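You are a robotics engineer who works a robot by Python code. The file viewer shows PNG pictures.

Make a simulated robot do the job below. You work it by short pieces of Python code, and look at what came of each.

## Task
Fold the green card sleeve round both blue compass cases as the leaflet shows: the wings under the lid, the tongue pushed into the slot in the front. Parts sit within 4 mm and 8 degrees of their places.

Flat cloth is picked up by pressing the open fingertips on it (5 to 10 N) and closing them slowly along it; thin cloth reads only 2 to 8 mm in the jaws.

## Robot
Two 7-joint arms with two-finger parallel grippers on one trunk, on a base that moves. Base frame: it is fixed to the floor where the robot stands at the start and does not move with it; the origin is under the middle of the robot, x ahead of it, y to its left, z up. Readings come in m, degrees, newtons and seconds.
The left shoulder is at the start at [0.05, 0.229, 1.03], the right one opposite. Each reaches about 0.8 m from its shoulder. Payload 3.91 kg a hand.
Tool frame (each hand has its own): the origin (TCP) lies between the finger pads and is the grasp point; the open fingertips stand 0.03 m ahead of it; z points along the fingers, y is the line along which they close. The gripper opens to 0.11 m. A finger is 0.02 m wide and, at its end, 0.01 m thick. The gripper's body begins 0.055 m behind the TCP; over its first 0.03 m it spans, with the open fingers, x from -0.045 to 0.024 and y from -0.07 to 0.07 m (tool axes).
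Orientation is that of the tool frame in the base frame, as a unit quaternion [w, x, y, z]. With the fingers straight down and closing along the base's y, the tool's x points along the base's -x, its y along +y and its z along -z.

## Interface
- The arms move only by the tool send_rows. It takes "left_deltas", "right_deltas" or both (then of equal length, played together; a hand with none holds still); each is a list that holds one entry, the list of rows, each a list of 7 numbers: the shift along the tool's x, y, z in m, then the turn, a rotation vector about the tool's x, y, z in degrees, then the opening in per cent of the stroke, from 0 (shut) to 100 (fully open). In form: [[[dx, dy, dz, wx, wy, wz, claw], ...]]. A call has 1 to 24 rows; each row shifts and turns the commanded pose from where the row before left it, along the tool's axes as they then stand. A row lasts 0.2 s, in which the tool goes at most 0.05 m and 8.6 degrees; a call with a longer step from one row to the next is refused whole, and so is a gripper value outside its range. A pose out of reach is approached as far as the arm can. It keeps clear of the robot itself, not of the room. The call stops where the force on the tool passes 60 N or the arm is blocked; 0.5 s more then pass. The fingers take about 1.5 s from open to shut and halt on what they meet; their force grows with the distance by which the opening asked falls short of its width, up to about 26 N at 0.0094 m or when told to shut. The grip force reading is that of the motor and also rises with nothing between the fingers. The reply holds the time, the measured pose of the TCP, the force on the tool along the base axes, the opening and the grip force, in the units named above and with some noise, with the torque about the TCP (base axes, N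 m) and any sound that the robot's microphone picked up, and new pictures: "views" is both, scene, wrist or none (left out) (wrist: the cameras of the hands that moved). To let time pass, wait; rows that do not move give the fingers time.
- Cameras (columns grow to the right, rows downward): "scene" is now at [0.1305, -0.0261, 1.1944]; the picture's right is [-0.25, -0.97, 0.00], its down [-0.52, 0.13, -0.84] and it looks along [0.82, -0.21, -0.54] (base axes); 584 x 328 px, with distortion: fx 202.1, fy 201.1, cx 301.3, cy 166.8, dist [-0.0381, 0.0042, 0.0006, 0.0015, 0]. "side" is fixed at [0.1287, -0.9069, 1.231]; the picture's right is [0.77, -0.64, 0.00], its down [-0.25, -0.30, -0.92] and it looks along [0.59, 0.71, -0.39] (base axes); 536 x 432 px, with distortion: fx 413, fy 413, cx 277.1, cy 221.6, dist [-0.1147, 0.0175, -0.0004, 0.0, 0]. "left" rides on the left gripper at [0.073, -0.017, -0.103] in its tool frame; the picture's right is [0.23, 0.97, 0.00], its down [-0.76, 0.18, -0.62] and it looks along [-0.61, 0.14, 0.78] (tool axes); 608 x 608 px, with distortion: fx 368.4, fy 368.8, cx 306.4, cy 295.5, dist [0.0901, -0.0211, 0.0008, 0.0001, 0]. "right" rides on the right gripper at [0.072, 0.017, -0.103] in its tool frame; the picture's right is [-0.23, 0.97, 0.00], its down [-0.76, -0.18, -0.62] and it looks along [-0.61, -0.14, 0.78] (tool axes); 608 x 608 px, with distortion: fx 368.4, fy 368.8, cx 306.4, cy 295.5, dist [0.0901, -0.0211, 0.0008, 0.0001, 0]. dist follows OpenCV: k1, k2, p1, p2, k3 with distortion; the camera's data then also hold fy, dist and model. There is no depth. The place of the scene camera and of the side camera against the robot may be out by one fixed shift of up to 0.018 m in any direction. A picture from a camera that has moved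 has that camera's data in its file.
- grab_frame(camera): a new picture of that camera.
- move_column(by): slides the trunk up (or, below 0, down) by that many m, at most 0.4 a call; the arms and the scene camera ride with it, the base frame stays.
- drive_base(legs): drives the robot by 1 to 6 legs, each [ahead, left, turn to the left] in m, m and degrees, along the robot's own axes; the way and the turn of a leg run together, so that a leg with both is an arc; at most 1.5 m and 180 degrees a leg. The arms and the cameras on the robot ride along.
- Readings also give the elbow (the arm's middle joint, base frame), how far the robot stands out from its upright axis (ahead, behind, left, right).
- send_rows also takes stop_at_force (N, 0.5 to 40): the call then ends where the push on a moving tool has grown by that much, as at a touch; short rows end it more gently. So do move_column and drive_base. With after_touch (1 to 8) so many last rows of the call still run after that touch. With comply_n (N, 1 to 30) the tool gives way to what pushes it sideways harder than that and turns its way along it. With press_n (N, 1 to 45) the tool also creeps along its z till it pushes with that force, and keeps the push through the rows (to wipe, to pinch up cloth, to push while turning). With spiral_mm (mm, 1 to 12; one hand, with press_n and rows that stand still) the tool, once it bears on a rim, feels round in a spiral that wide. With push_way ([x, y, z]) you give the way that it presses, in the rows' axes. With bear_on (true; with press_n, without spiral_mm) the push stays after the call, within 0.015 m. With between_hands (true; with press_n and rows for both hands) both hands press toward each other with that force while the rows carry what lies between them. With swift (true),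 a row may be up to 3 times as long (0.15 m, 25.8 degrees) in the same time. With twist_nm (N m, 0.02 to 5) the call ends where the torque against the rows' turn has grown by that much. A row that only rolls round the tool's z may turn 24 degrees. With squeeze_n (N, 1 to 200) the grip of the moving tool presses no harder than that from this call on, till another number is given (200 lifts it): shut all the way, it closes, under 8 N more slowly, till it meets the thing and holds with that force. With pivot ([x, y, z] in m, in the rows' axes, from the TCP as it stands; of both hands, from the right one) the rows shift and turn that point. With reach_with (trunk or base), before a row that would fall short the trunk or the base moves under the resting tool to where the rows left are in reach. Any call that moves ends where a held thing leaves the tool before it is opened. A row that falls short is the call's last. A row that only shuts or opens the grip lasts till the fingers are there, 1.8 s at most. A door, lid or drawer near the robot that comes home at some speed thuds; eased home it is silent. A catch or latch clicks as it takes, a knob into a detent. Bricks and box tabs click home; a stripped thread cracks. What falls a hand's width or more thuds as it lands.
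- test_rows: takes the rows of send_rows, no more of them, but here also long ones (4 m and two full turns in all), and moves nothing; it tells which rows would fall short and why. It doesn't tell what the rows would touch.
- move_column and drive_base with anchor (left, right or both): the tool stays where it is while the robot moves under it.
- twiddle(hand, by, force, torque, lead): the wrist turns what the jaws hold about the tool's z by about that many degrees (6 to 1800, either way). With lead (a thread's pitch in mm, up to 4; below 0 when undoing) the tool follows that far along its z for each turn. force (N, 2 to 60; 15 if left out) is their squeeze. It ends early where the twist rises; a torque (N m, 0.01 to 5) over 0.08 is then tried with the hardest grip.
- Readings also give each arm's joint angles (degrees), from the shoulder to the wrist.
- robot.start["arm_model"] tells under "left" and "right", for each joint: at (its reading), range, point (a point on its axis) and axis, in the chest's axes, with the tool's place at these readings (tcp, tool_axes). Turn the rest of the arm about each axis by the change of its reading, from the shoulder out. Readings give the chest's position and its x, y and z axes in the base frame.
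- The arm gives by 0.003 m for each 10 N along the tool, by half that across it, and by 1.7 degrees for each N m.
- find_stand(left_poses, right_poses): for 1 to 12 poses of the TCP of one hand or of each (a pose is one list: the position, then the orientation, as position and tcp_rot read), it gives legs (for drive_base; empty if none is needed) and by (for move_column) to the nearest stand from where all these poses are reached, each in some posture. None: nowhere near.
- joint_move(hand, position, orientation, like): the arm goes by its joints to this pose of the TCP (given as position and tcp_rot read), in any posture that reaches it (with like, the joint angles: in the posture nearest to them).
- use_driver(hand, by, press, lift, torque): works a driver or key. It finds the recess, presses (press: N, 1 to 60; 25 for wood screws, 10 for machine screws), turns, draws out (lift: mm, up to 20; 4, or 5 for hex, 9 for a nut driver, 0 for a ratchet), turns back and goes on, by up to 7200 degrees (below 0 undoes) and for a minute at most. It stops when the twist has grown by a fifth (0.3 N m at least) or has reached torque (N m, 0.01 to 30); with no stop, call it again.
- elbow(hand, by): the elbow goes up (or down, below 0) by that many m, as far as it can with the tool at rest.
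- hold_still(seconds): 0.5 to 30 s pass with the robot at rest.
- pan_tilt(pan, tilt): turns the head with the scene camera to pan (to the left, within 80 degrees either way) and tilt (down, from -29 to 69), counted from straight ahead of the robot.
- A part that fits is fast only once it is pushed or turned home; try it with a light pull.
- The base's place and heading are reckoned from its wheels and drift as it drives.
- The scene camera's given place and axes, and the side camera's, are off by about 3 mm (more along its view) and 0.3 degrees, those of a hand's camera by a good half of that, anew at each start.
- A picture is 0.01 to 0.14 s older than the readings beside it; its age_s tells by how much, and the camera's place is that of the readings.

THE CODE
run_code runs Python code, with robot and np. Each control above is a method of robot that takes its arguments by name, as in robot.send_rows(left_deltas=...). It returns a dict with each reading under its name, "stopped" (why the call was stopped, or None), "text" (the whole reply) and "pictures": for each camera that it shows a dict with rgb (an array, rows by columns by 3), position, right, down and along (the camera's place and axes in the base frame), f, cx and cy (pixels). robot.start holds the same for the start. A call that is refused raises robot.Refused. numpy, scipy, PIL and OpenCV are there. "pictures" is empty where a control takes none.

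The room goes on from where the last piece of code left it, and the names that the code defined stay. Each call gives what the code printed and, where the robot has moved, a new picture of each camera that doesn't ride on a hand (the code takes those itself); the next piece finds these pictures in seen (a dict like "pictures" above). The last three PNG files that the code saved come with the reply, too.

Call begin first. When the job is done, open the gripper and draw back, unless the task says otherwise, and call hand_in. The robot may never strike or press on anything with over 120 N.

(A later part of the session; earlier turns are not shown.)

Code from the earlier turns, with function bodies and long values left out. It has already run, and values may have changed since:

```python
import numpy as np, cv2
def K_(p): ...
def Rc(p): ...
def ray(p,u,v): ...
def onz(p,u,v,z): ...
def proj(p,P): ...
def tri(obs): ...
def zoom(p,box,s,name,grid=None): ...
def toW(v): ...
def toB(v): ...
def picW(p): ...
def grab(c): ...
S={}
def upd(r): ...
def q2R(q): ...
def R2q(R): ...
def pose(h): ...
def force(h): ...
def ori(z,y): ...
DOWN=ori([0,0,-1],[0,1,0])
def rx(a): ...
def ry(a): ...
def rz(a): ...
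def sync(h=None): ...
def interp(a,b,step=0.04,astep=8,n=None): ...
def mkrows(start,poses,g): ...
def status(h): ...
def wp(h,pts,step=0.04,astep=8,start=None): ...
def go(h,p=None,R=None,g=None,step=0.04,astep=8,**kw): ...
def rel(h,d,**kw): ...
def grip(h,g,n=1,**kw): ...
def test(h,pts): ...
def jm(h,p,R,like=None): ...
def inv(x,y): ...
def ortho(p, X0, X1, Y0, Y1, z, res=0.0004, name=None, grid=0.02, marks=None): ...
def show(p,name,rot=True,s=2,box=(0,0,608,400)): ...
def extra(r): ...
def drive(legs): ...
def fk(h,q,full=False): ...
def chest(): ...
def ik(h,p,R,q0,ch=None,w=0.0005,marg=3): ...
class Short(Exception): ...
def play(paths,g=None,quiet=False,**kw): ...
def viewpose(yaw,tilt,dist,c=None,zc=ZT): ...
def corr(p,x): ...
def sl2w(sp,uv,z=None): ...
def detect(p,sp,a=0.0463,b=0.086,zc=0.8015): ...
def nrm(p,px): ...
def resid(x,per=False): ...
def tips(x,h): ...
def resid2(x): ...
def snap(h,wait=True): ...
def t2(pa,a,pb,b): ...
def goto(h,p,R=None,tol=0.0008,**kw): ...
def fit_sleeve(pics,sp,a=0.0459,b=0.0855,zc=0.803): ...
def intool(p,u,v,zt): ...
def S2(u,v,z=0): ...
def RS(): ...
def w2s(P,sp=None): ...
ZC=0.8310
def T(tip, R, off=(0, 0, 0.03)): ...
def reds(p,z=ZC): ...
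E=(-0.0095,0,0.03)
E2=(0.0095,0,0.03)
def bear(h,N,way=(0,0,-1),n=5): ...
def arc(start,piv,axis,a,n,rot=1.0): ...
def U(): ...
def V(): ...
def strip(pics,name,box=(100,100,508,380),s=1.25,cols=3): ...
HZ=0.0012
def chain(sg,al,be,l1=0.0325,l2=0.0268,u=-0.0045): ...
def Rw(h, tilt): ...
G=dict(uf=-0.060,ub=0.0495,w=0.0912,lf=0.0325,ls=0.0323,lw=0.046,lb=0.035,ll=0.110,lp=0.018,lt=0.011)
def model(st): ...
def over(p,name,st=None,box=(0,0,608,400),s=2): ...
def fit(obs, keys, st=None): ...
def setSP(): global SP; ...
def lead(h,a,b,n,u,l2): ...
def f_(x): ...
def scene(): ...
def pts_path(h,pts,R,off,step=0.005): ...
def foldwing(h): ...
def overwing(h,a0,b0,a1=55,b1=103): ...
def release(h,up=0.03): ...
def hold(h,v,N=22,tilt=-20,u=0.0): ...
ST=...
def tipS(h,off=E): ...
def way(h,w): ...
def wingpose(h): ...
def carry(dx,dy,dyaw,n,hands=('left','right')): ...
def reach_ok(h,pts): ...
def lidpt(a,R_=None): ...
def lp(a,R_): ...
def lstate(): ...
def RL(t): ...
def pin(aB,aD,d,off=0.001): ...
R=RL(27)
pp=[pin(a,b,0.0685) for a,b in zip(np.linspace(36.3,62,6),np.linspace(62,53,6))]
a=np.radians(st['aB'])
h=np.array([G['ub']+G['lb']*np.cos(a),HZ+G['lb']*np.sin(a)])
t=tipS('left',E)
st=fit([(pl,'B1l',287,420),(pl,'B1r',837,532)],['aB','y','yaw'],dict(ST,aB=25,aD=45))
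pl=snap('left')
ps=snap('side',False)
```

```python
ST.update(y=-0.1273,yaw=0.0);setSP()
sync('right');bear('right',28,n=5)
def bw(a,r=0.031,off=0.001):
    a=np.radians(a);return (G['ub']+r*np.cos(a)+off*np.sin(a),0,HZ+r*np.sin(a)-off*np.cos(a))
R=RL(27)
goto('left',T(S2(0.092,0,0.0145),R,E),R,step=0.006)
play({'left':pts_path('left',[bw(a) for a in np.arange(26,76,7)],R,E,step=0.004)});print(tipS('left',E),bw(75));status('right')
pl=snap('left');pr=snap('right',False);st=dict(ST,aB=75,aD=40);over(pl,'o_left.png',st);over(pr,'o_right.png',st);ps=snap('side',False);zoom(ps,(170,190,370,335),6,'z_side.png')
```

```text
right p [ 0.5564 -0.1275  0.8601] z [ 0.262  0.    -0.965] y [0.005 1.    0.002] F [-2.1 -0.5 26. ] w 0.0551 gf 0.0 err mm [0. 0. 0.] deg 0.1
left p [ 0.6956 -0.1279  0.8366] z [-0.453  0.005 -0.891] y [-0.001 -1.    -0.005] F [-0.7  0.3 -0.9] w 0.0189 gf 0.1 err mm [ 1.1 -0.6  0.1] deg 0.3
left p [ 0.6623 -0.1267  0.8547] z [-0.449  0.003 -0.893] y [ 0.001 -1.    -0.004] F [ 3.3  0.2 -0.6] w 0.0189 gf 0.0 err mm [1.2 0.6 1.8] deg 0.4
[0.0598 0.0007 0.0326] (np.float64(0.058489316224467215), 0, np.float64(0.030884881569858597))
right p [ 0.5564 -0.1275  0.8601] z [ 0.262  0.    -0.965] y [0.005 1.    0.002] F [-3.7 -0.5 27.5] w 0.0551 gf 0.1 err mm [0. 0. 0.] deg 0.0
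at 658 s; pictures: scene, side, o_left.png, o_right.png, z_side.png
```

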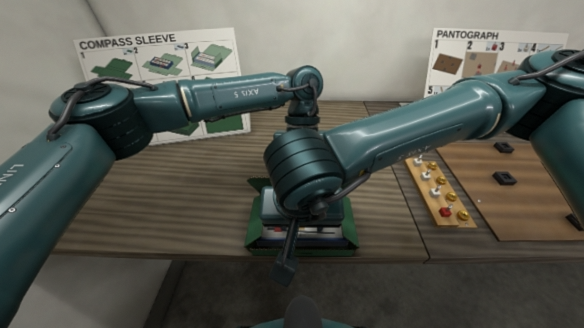

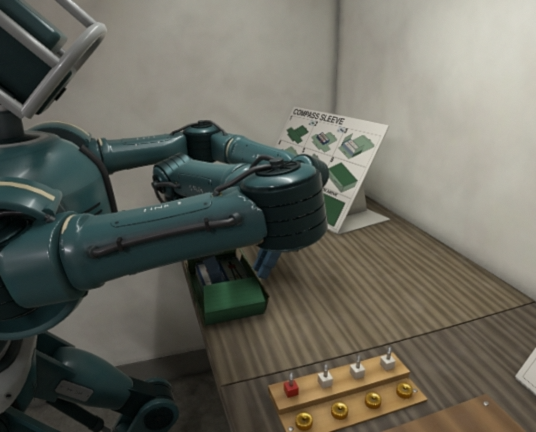

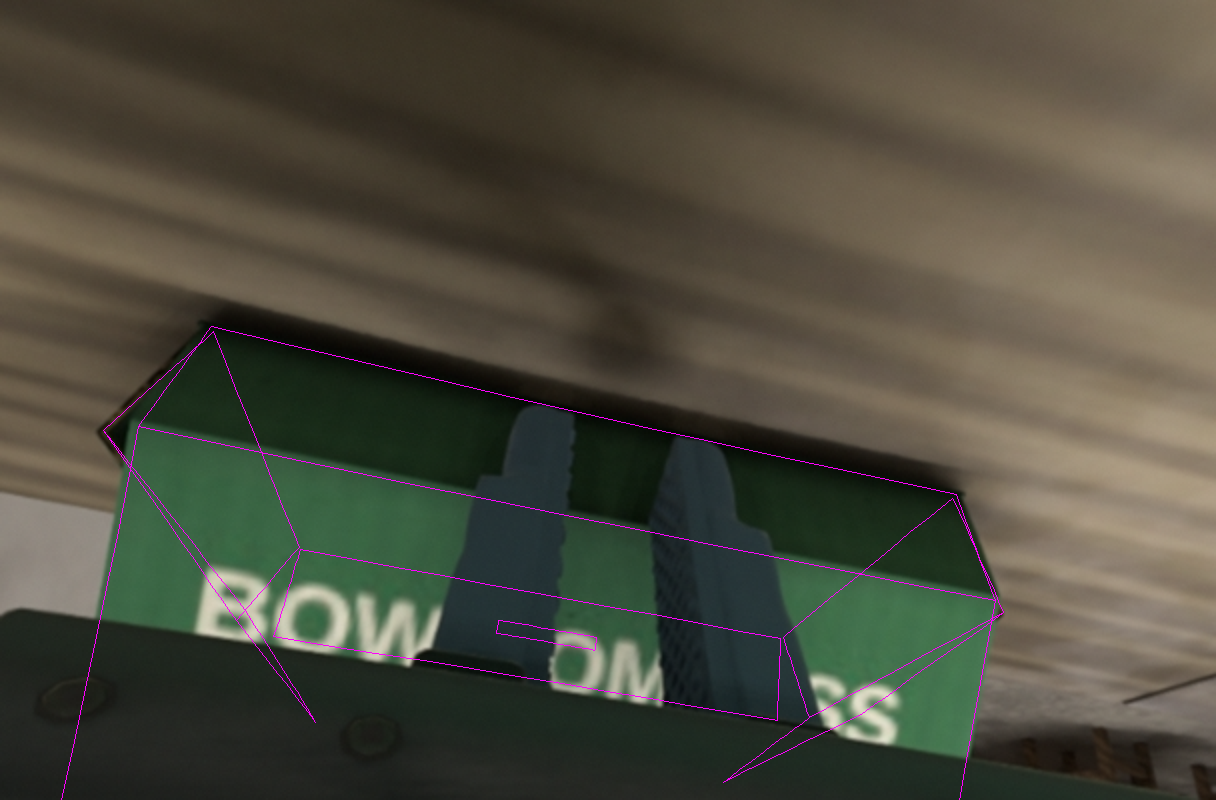

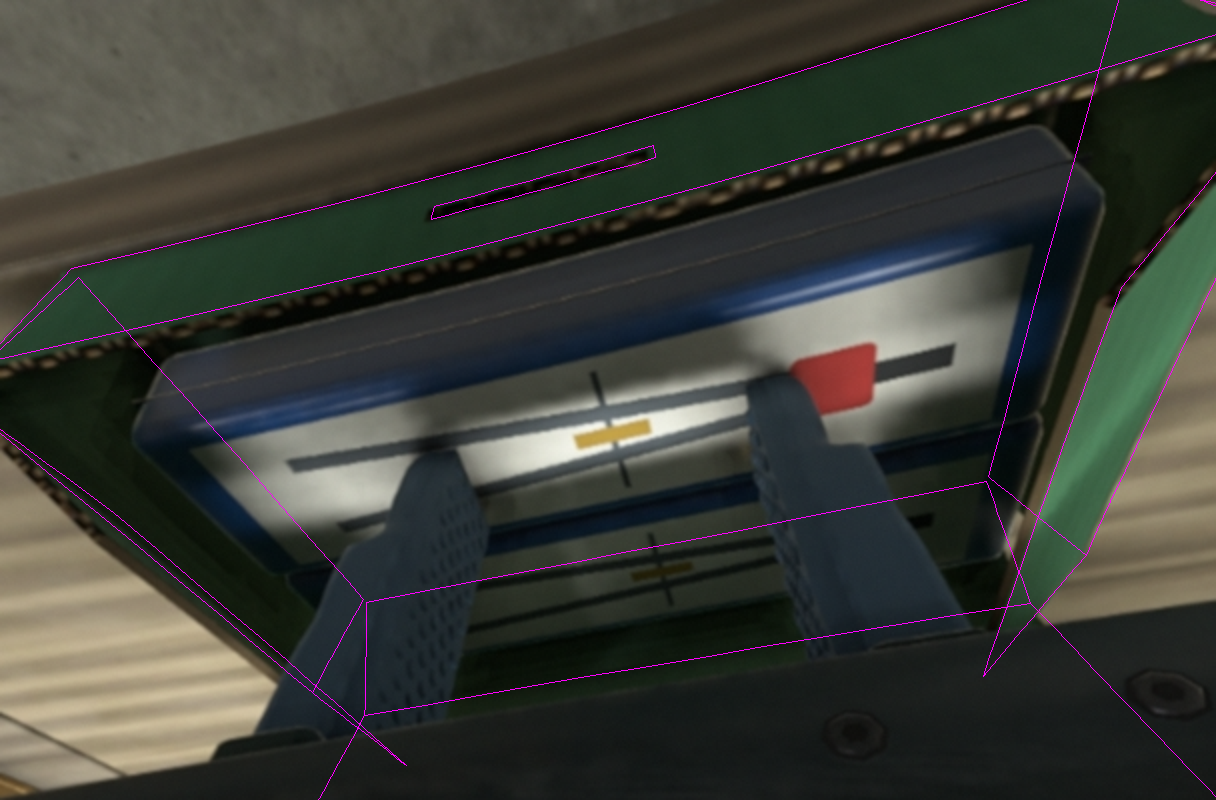

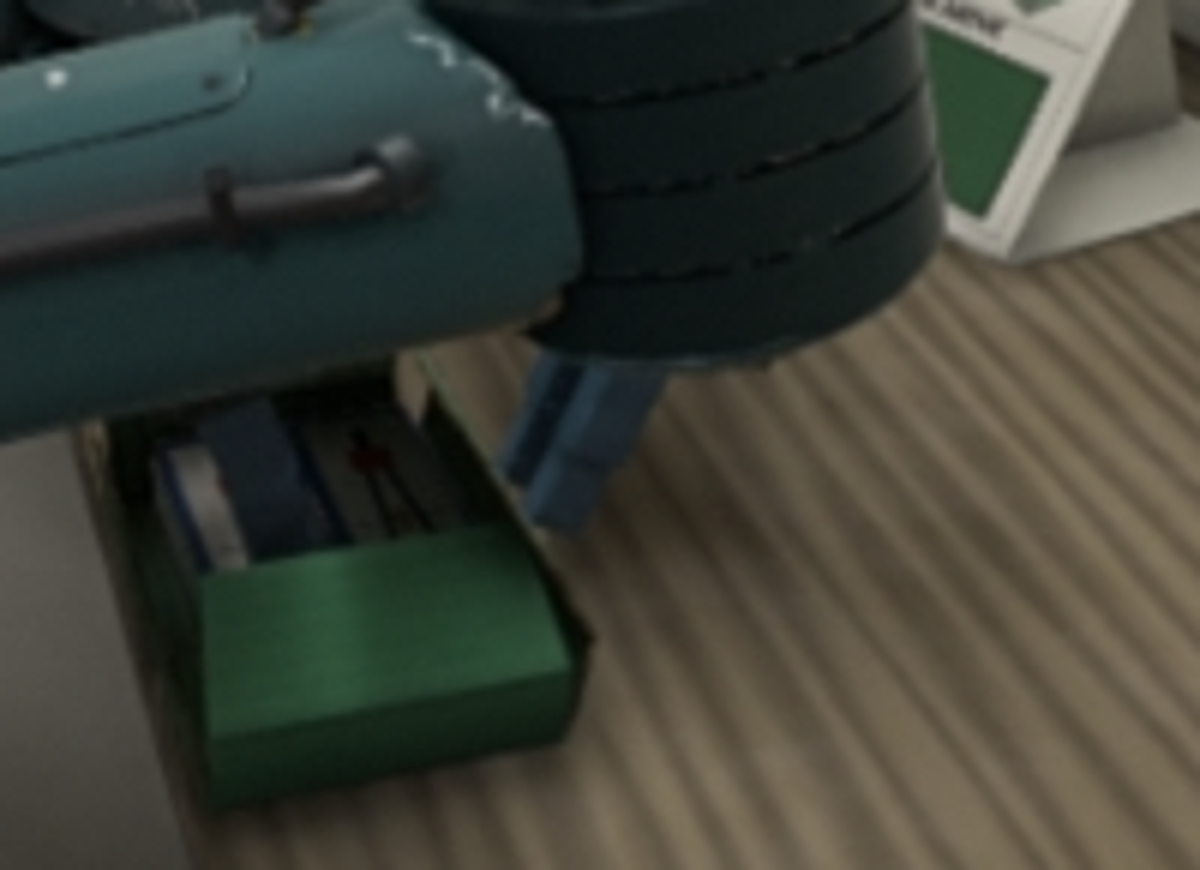

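```python
pics=[]
for u in [0.055,0.052,0.0495]:
    play({'left':pts_path('left',[(u,0,0.0305)],R,E,step=0.002)},quiet=True);p=snap('left');pics.append(p)
    print(tipS('left',E).round(4),force('left').round(1),force('right').round(1))
    if force('left')[0]>7: break
pl=p;pr=snap('right',False);st=dict(ST,aB=88,aD=25);over(pl,'o_left.png',st);over(pr,'o_right.png',st);ps=snap('side',False);zoom(ps,(170,190,370,335),6,'z_side.png')
```

```text
[0.0565 0.0011 0.0314] [ 4.9 -0.8 -0.5] [-3.  -1.3 26.2]
[0.0548 0.0016 0.0306] [ 5.4  0.1 -0.5] [-3.1 -1.2 27.2]
[ 0.0525 -0.0004  0.0315] [ 6.2  0.9 -1. ] [-3.6 -1.  26.8]
at 661 s; pictures: scene, side, o_left.png, o_right.png, z_side.png
```

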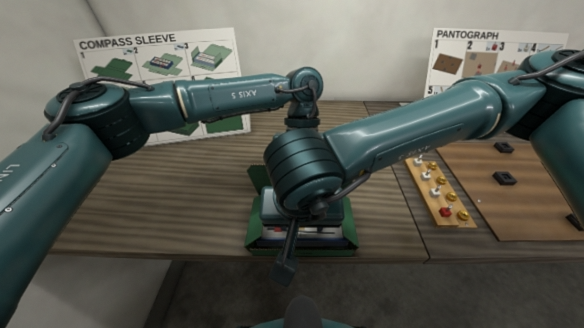

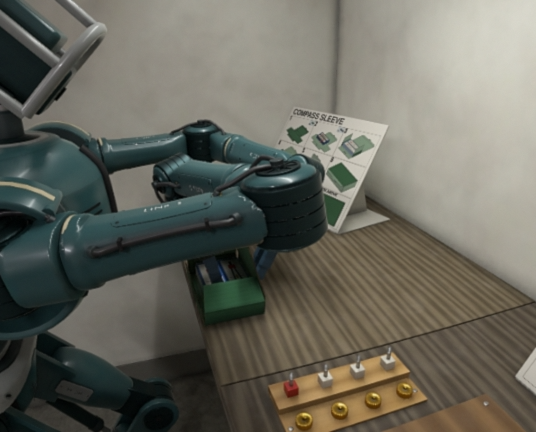

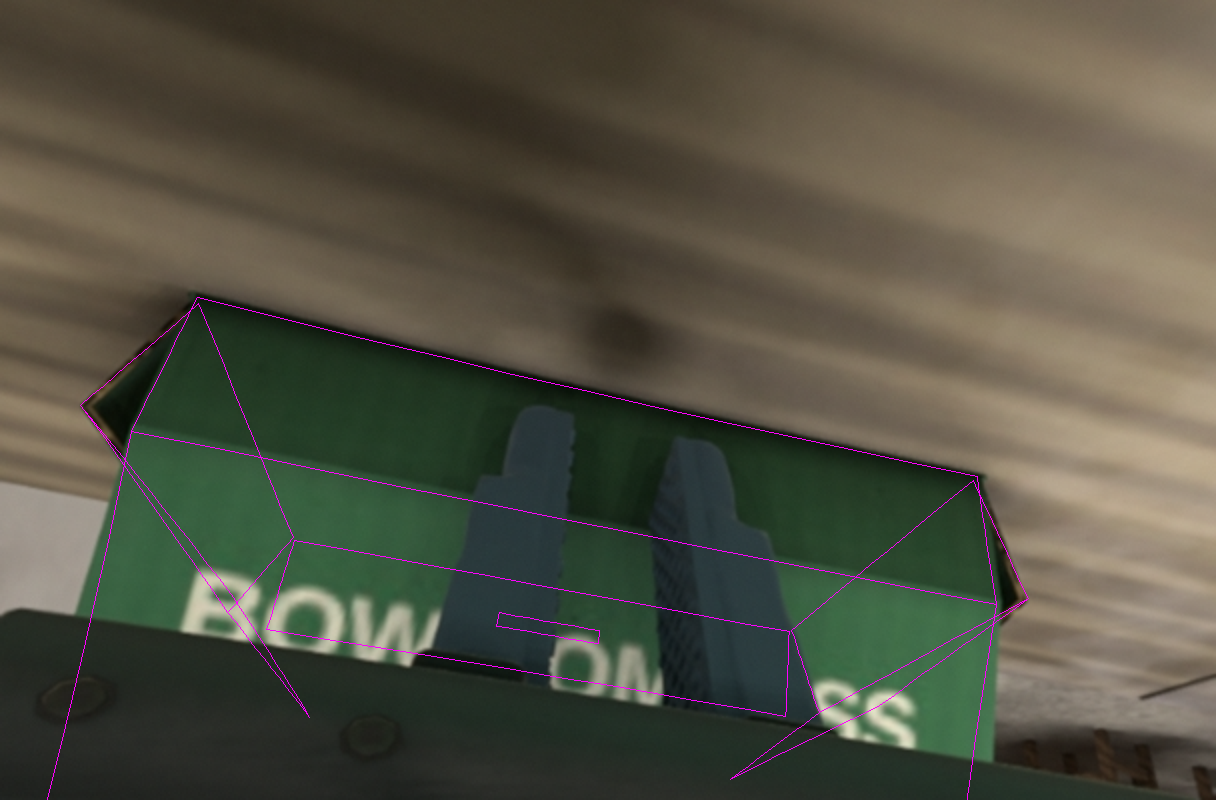

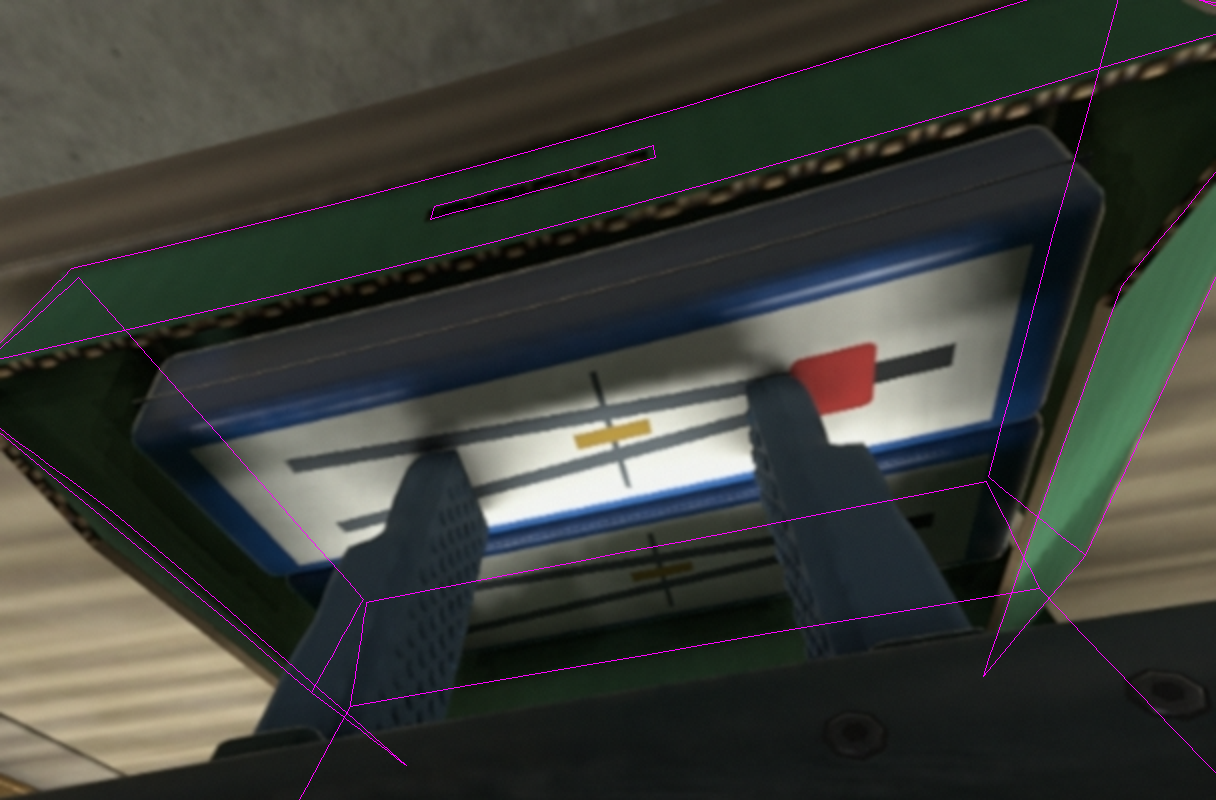

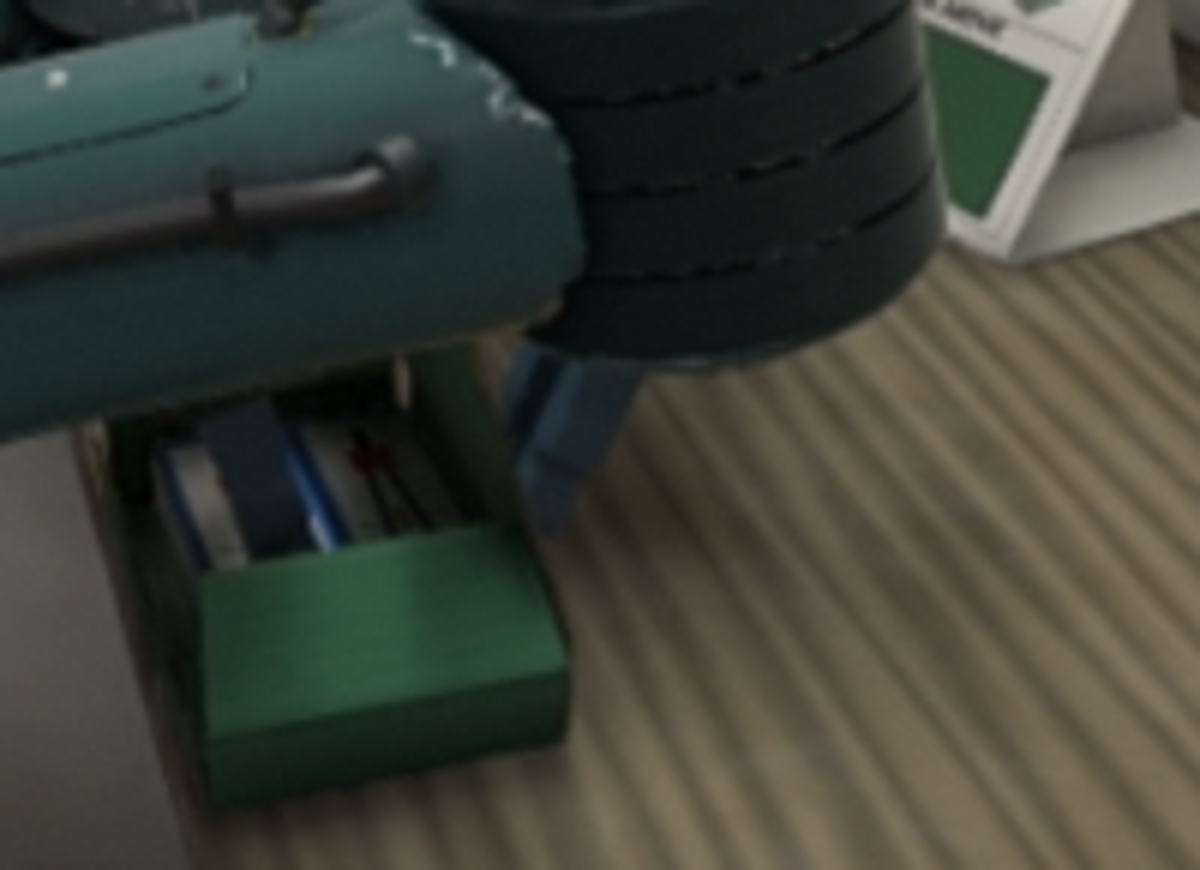

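```python
play({'left':pts_path('left',[(0.0465,0,0.0305)],R,E,step=0.0015)},quiet=True);pl=snap('left',False)
print(tipS('left',E).round(4),force('left').round(1),force('right').round(1))
play({'left':pts_path('left',[(0.06,0,0.0305),(0.085,0,0.032),(0.12,0,0.06)],R,E,step=0.006)})
over(pl,'o_left0.png',dict(ST,aB=92,aD=15))
pl=snap('left');pr=snap('right',False);st=dict(ST,aB=65,aD=40);over(pl,'o_left.png',st);over(pr,'o_right.png',st)
```

```text
[ 0.0512 -0.0002  0.0324] [11.8 -0.3 -0.4] [-3.9 -0.5 27.5]
left p [ 0.7235 -0.128   0.8827] z [-0.456  0.006 -0.89 ] y [ 0.    -1.    -0.007] F [ 0.5  0.4 -0.1] w 0.0189 gf 0.1 err mm [ 0.9 -0.7  0.7] deg 0.4
at 666 s; pictures: scene, side, o_left0.png, o_left.png, o_right.png
```

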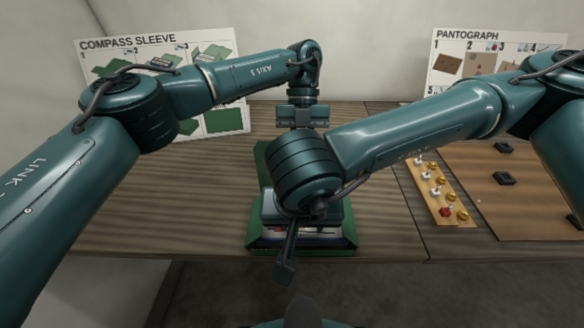

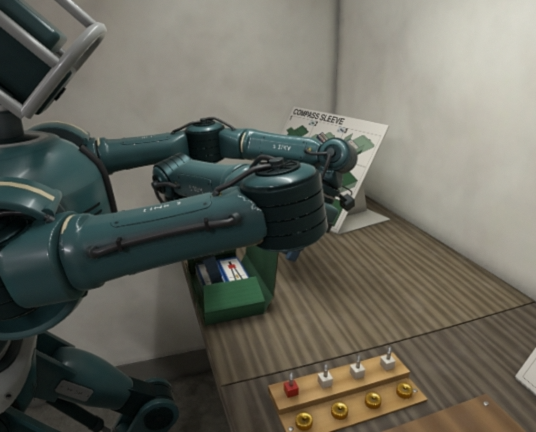

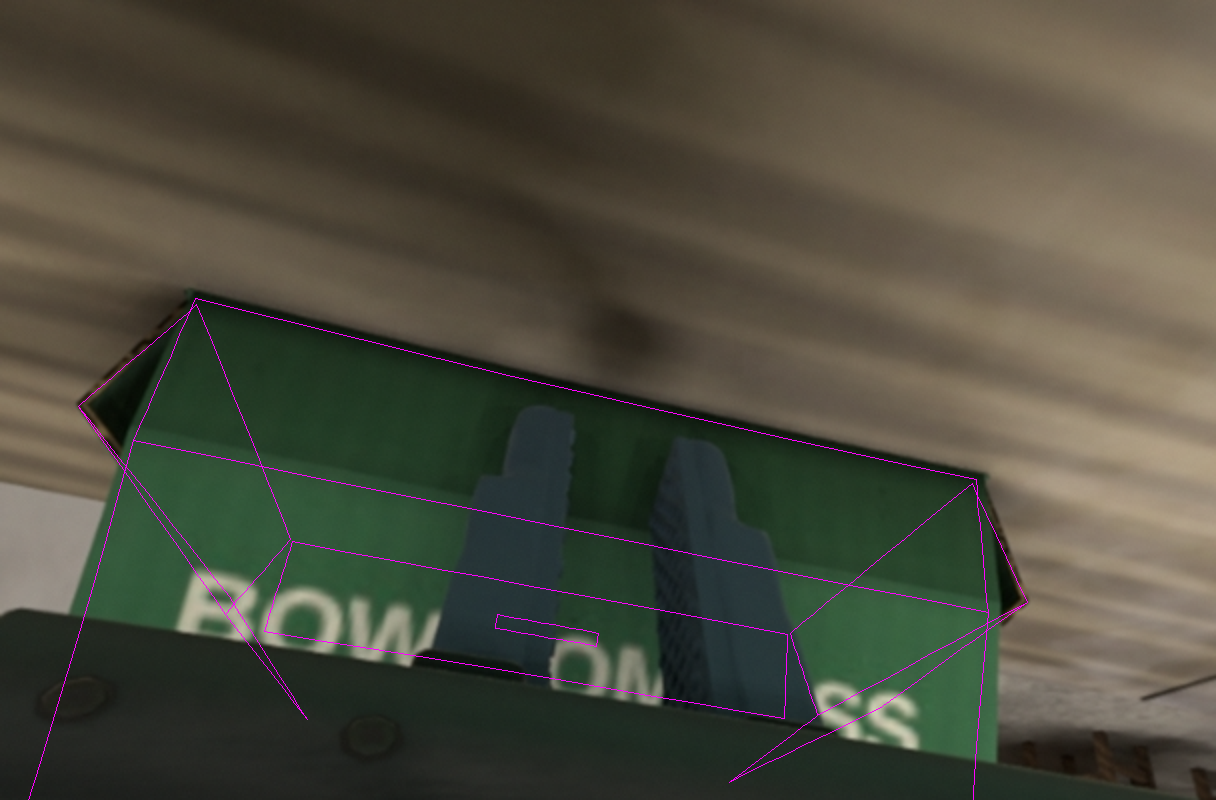

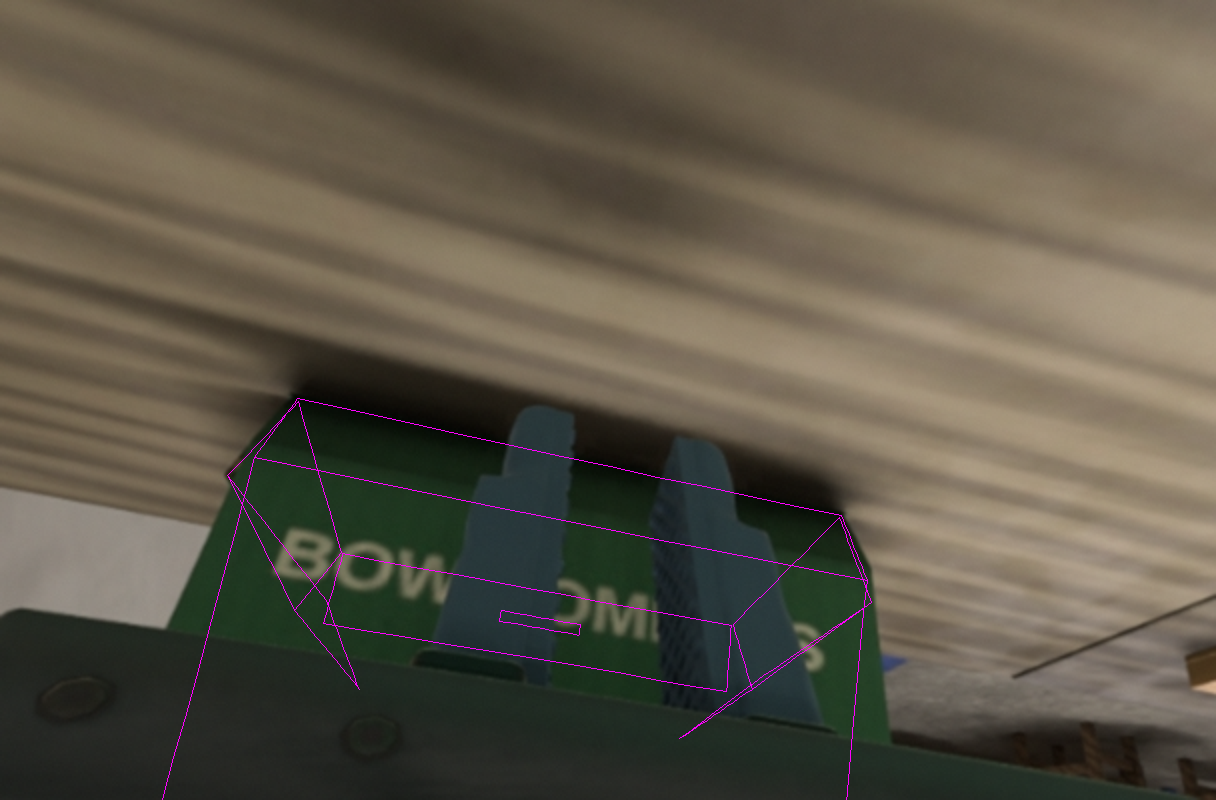

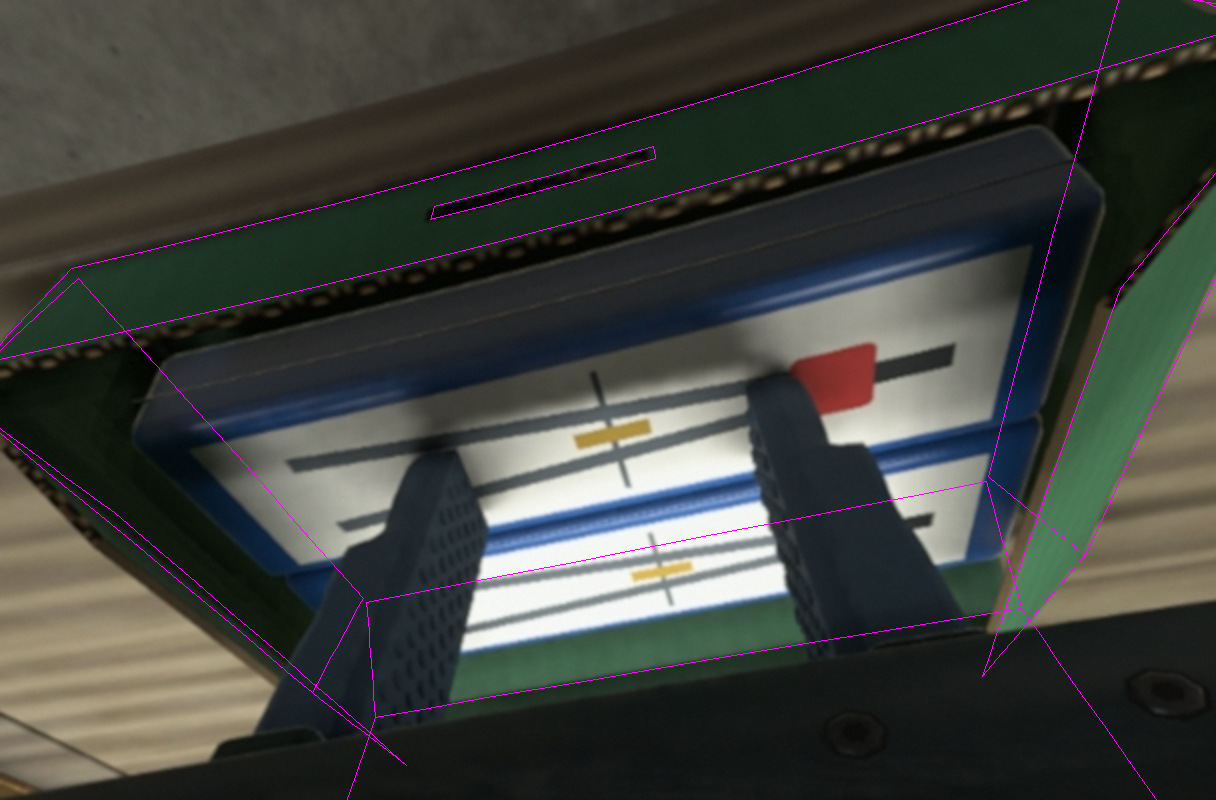

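```python
release('right',0.03)
RA=RS()@ry(-15)@DOWN
goto('right',T(S2(-0.045,0,0.10),RA),RA,step=0.015)
pr=snap('right');pl=snap('left',False)
ST['x']=0.5812;setSP()
st=dict(ST,aB=62,aD=30);over(pr,'o_right.png',st);over(pl,'o_left.png',st)
print(reds(pr))
ortho(pr,0.50,0.66,-0.25,-0.005,ZC,res=0.0002,name='orth.png')
```

```text
right p [ 0.5277 -0.1268  0.9283] z [ 0.259  0.003 -0.966] y [-0.003  1.     0.002] F [-0.3  0.8  0.3] w 0.0552 gf 0.0 err mm [-0.   0.5 -0.3] deg 0.2
[[-21.9, 44.2]]
at 670 s; pictures: scene, side, o_right.png, o_left.png, orth.png
```

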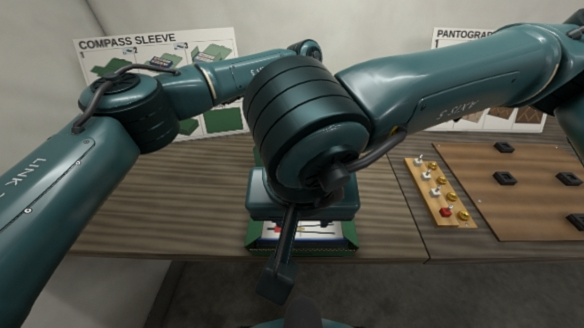

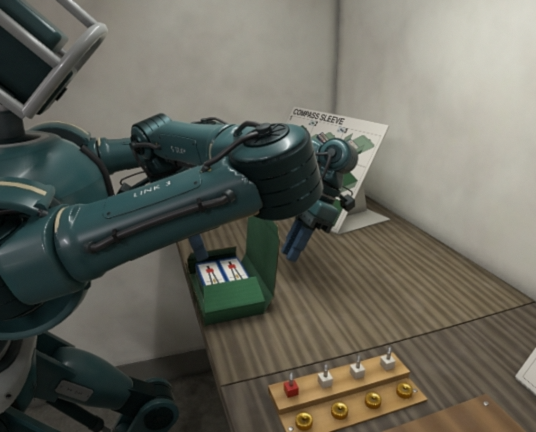

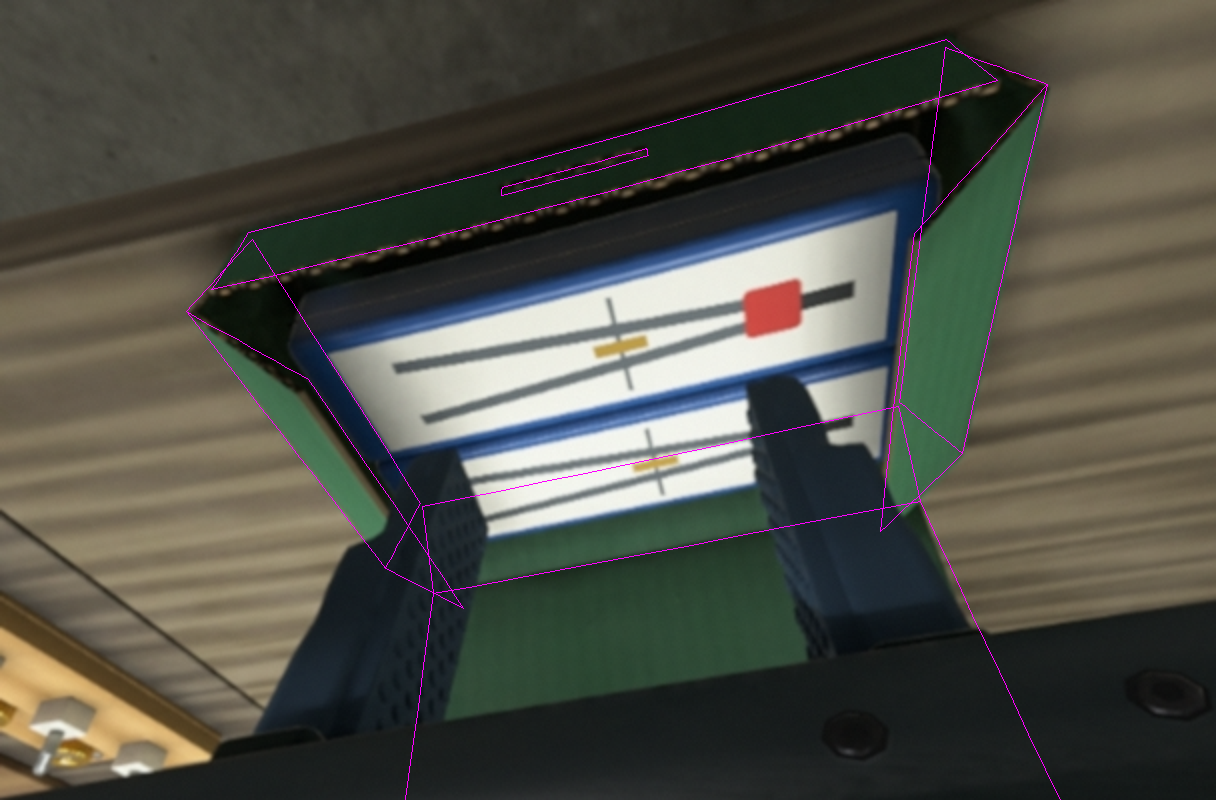

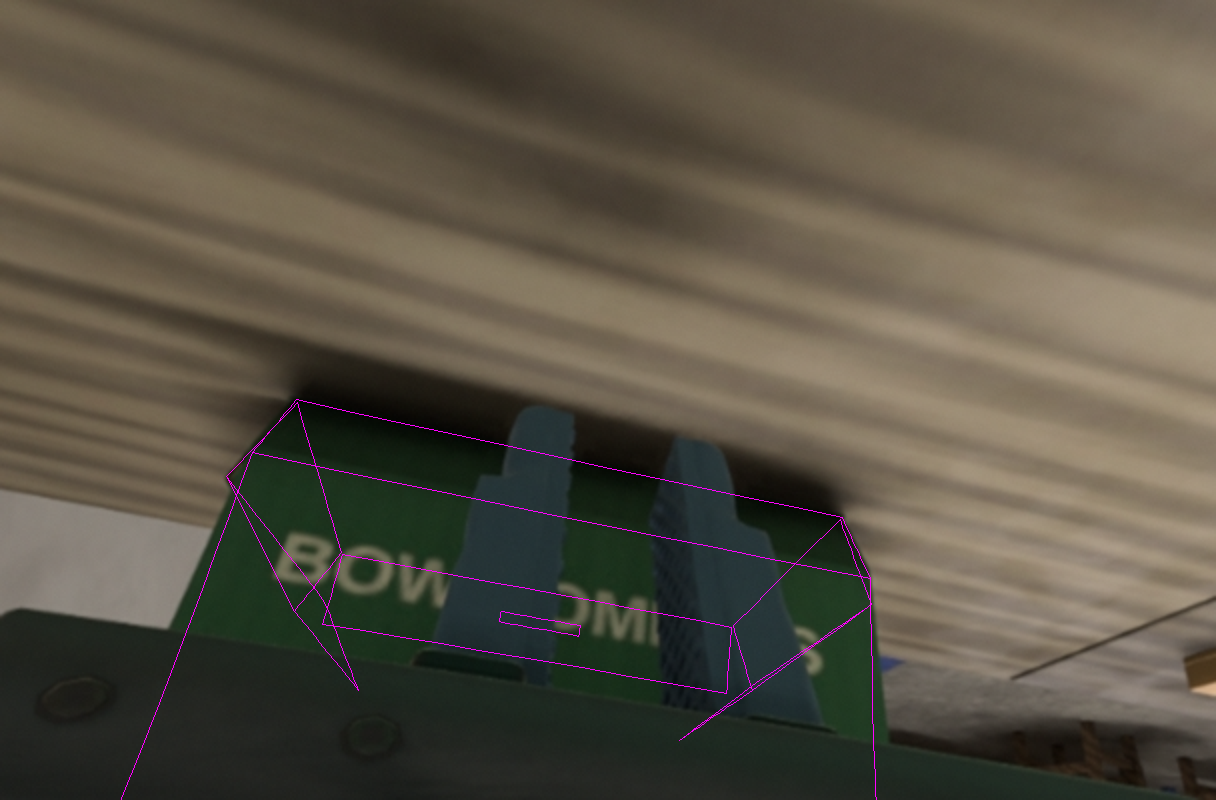

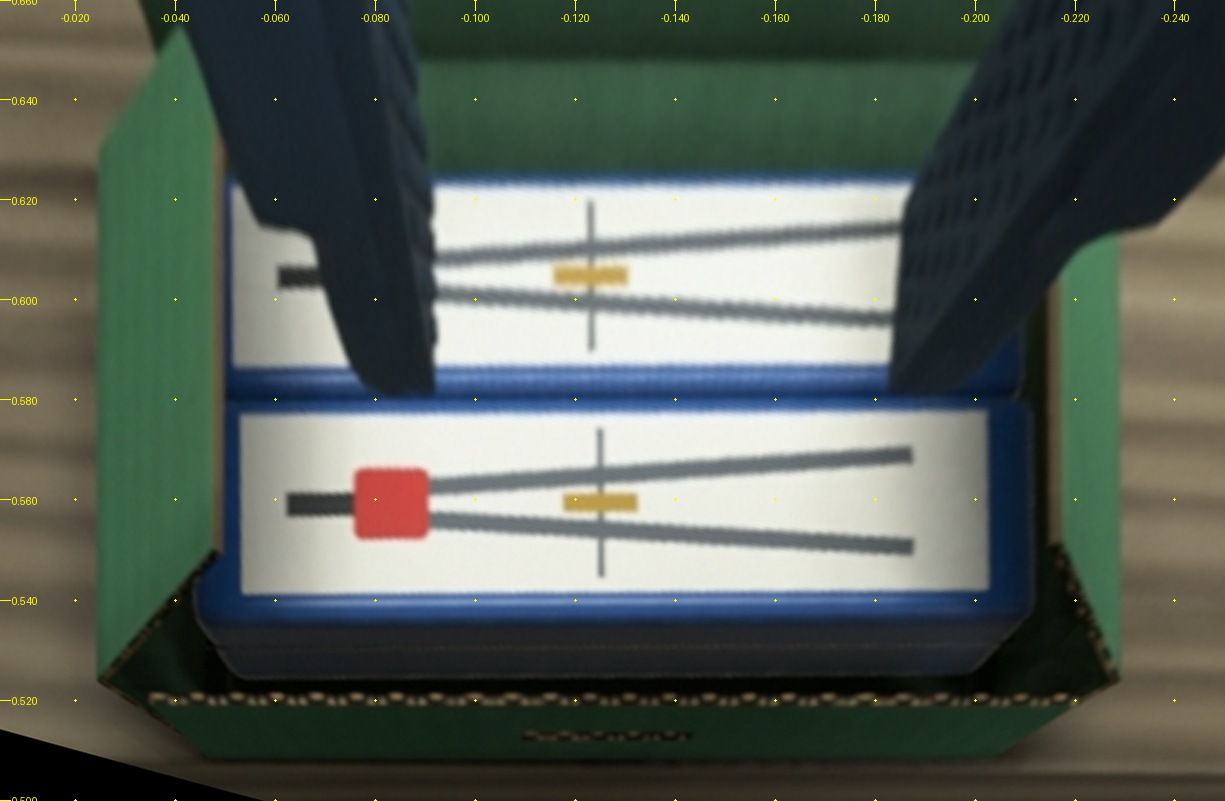

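```python
ST.update(aB=60,aD=25)
sync('left')
play({'left':wp('left',[(T(S2(0.12,0,0.12),RL(27),E),RL(27)),(T(S2(0.105,0,0.12),RL(0),E),RL(0))],step=0.02)},g={'left':50})
print(S['robot x, y, heading'])
r=upd(robot.drive_base(legs=[[-0.14,0,0]],anchor='both'));extra(r);print(r['stopped']);sync()
x,y,hd=S['robot x, y, heading'];print('robot W',toW([x,y,0])[:2],hd+20.5);status('left');status('right')
def RR(t): return RS()@ry(-t)@DOWN
for t in (45,50,55,60):
    print(t,test('right',[(T(S2(-0.05,0,0.08),RR(t),E2),RR(t)),(T(S2(-0.04,0,0.029),RR(t),E2),RR(t)),(T(S2(-0.11,0,0.07),RR(t),E2),RR(t)),(T(S2(-0.105,0,0.02),RR(t),E),RR(t))])['text'][:0])
```

```text
left p [ 0.6968 -0.1272  0.9496] z [-0.005 -0.005 -1.   ] y [-0.004 -1.     0.005] F [ 0.2  0.4 -0.3] w 0.0549 gf 0.2 err mm [1.1 0.1 0. ] deg 0.5
[0.1803, -0.2018, -20.3]
None
robot W [ 0.1049 -0.1267] -0.1999999999999993
left p [ 0.699  -0.1299  0.9485] z [-0.005 -0.005 -1.   ] y [-0.008 -1.     0.005] F [-0.3  0.2 -0.1] w 0.0549 gf 0.1 err mm [0. 0. 0.] deg 0.0
right p [ 0.5306 -0.1276  0.9268] z [ 0.258  0.    -0.966] y [0.001 1.    0.   ] F [ 0.4 -0.4  0.1] w 0.0552 gf 0.1 err mm [0. 0. 0.] deg 0.0
every row is in reach
45 
every row is in reach
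50 
every row is in reach
55 
every row is in reach
60
at 676 s; pictures: scene, side
```

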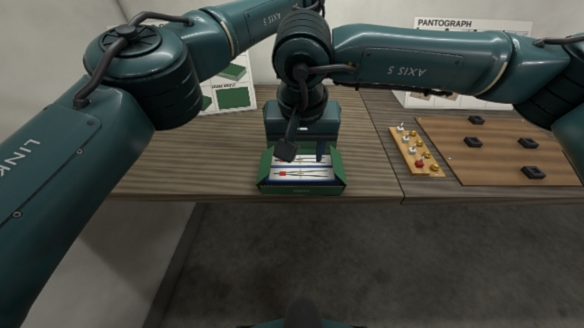

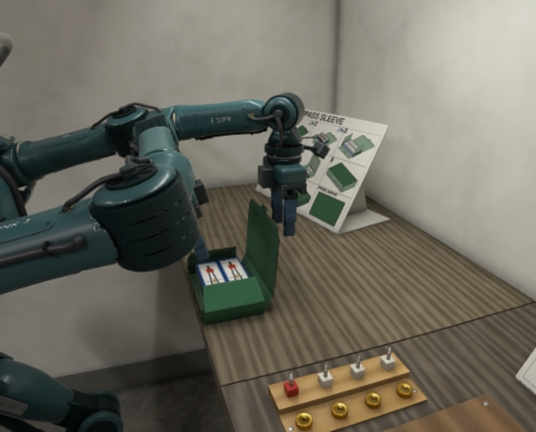

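```python
R=RR(55)
play({'right':wp('right',[(T(S2(-0.05,0,0.085),RR(35),E2),RR(35)),(T(S2(-0.06,0,0.07),R,E2),R)],step=0.02,astep=6)})
goto('right',T(S2(-0.06,0,0.07),R,E2),R)
pr=snap('right');pl=snap('left',False)
over(pr,'o_right.png',ST);over(pl,'o_left.png',ST);print(S['right_joint angles'])
```

```text
right p [ 0.5012 -0.129   0.8951] z [ 0.821  0.007 -0.571] y [-0.004  1.     0.005] F [-0.7  0.3 -0.5] w 0.0552 gf 0.0 err mm [-0.8 -1.7  0.5] deg 0.4
right p [ 0.5007 -0.1255  0.8952] z [ 0.82  -0.001 -0.573] y [0.005 1.    0.005] F [-0.1 -0.  -0.6] w 0.0552 gf 0.1 err mm [-1.4  1.8  0.6] deg 0.4
[105.4, 9.7, -104.9, 128.6, -133.5, 99.2, -59.0]
at 679 s; pictures: scene, side, o_right.png, o_left.png
```

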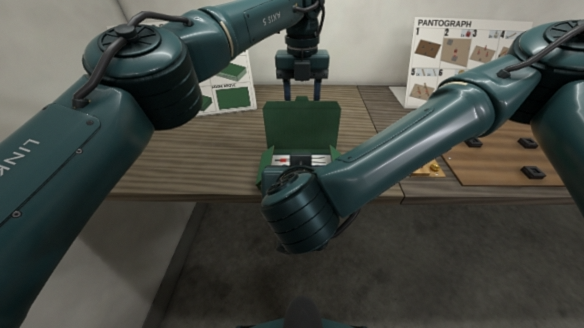

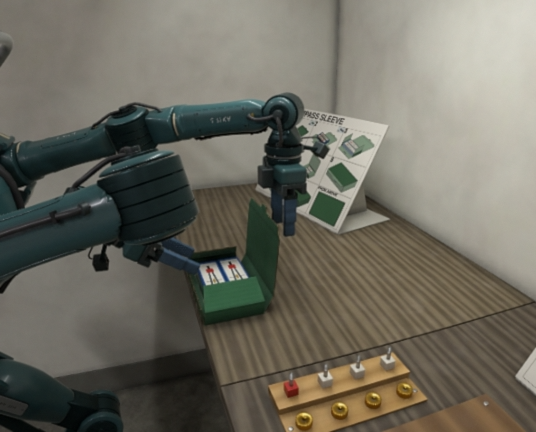

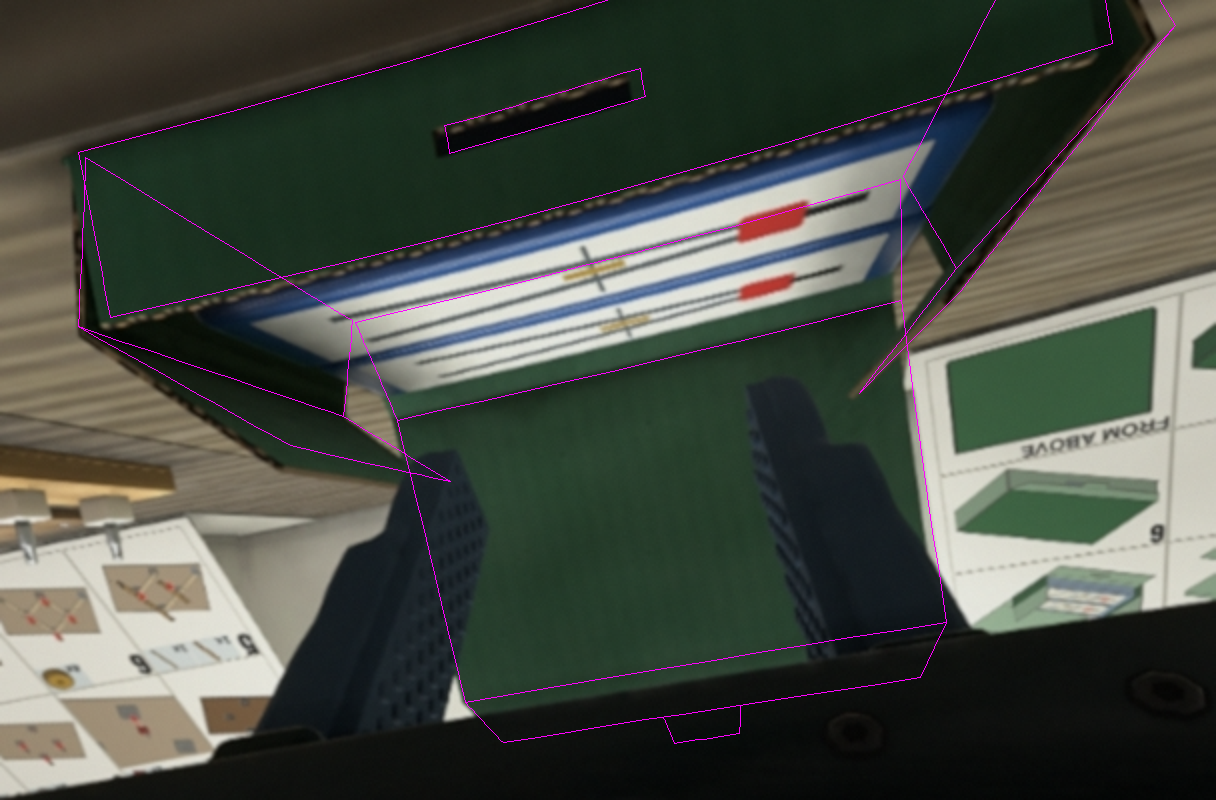

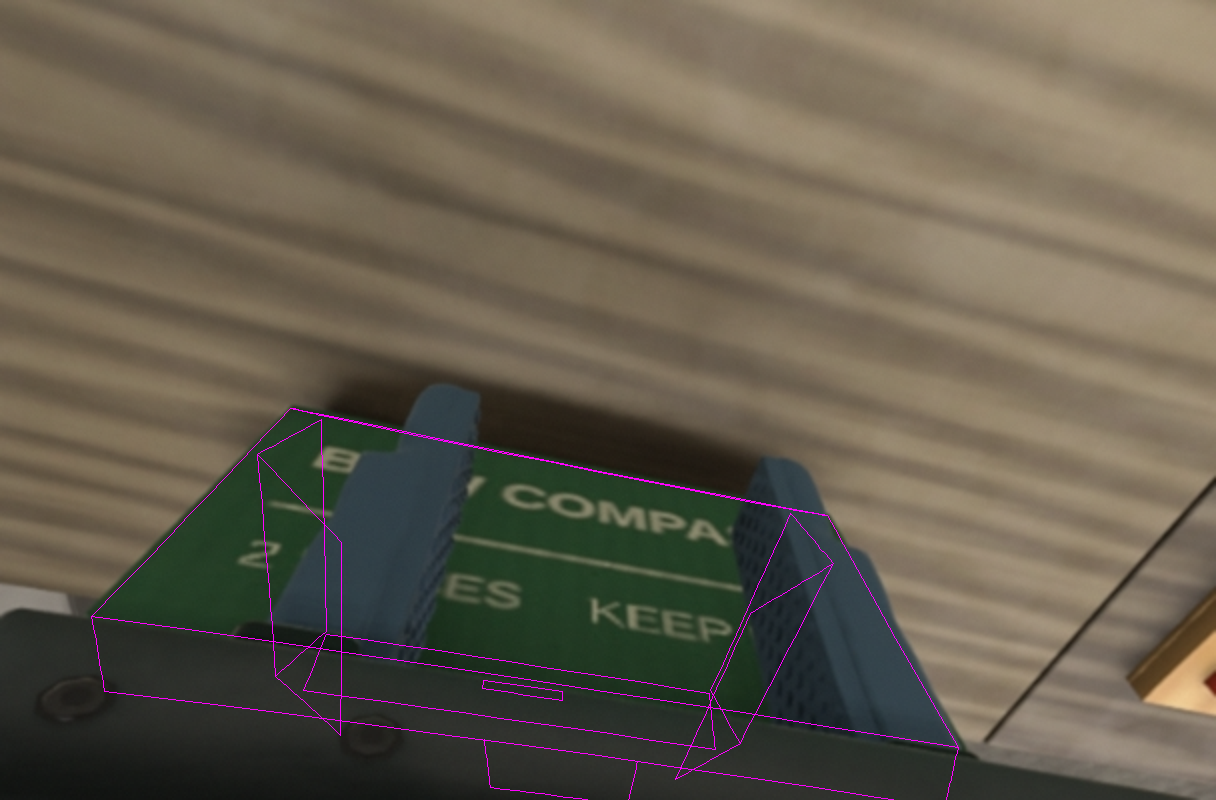

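```python
obs=[(pr,'F1r',103,327),(pr,'F1l',1095,58),(pr,'Sar',433,131),(pr,'Sbr',437,157),(pr,'Sal',626,76),(pr,'Sbl',632,100),(pr,'F0r',70,157),(pr,'R1f',80,330),(pr,'L1f',1153,40),(pr,'R2f',281,467),(pr,'L2f',946,301),(pr,'L2b',851,396),(pl,'B1l',291,406),(pl,'B1r',830,514)]
st=fit(obs,['x','y','yaw','aF','aR','bR','aL','bL','aB'])
over(pr,'o_right.png',st)
print(reds(pr))
```

```text
{'x': 0.5815, 'y': -0.1295, 'yaw': 0.1, 'aF': 86.6, 'aR': 74.6, 'bR': 58.9, 'aL': 71.8, 'bL': 65.1, 'aB': 59.1} res [ 1.3 -2.  -0.8 -2.5  0.7  0.3  1.3  1.   0.8 -0.9  0.3  1.6  0.2 -0.2
 -0.1  0.5 -0.8 -2.6  0.1  0.  -0.7  0.1  0.3  1.2  3.4  0.8  1.9 -0. ]
[[-25.0, 41.7], [18.5, 43.6]]
at 679 s; pictures: o_right.png
```

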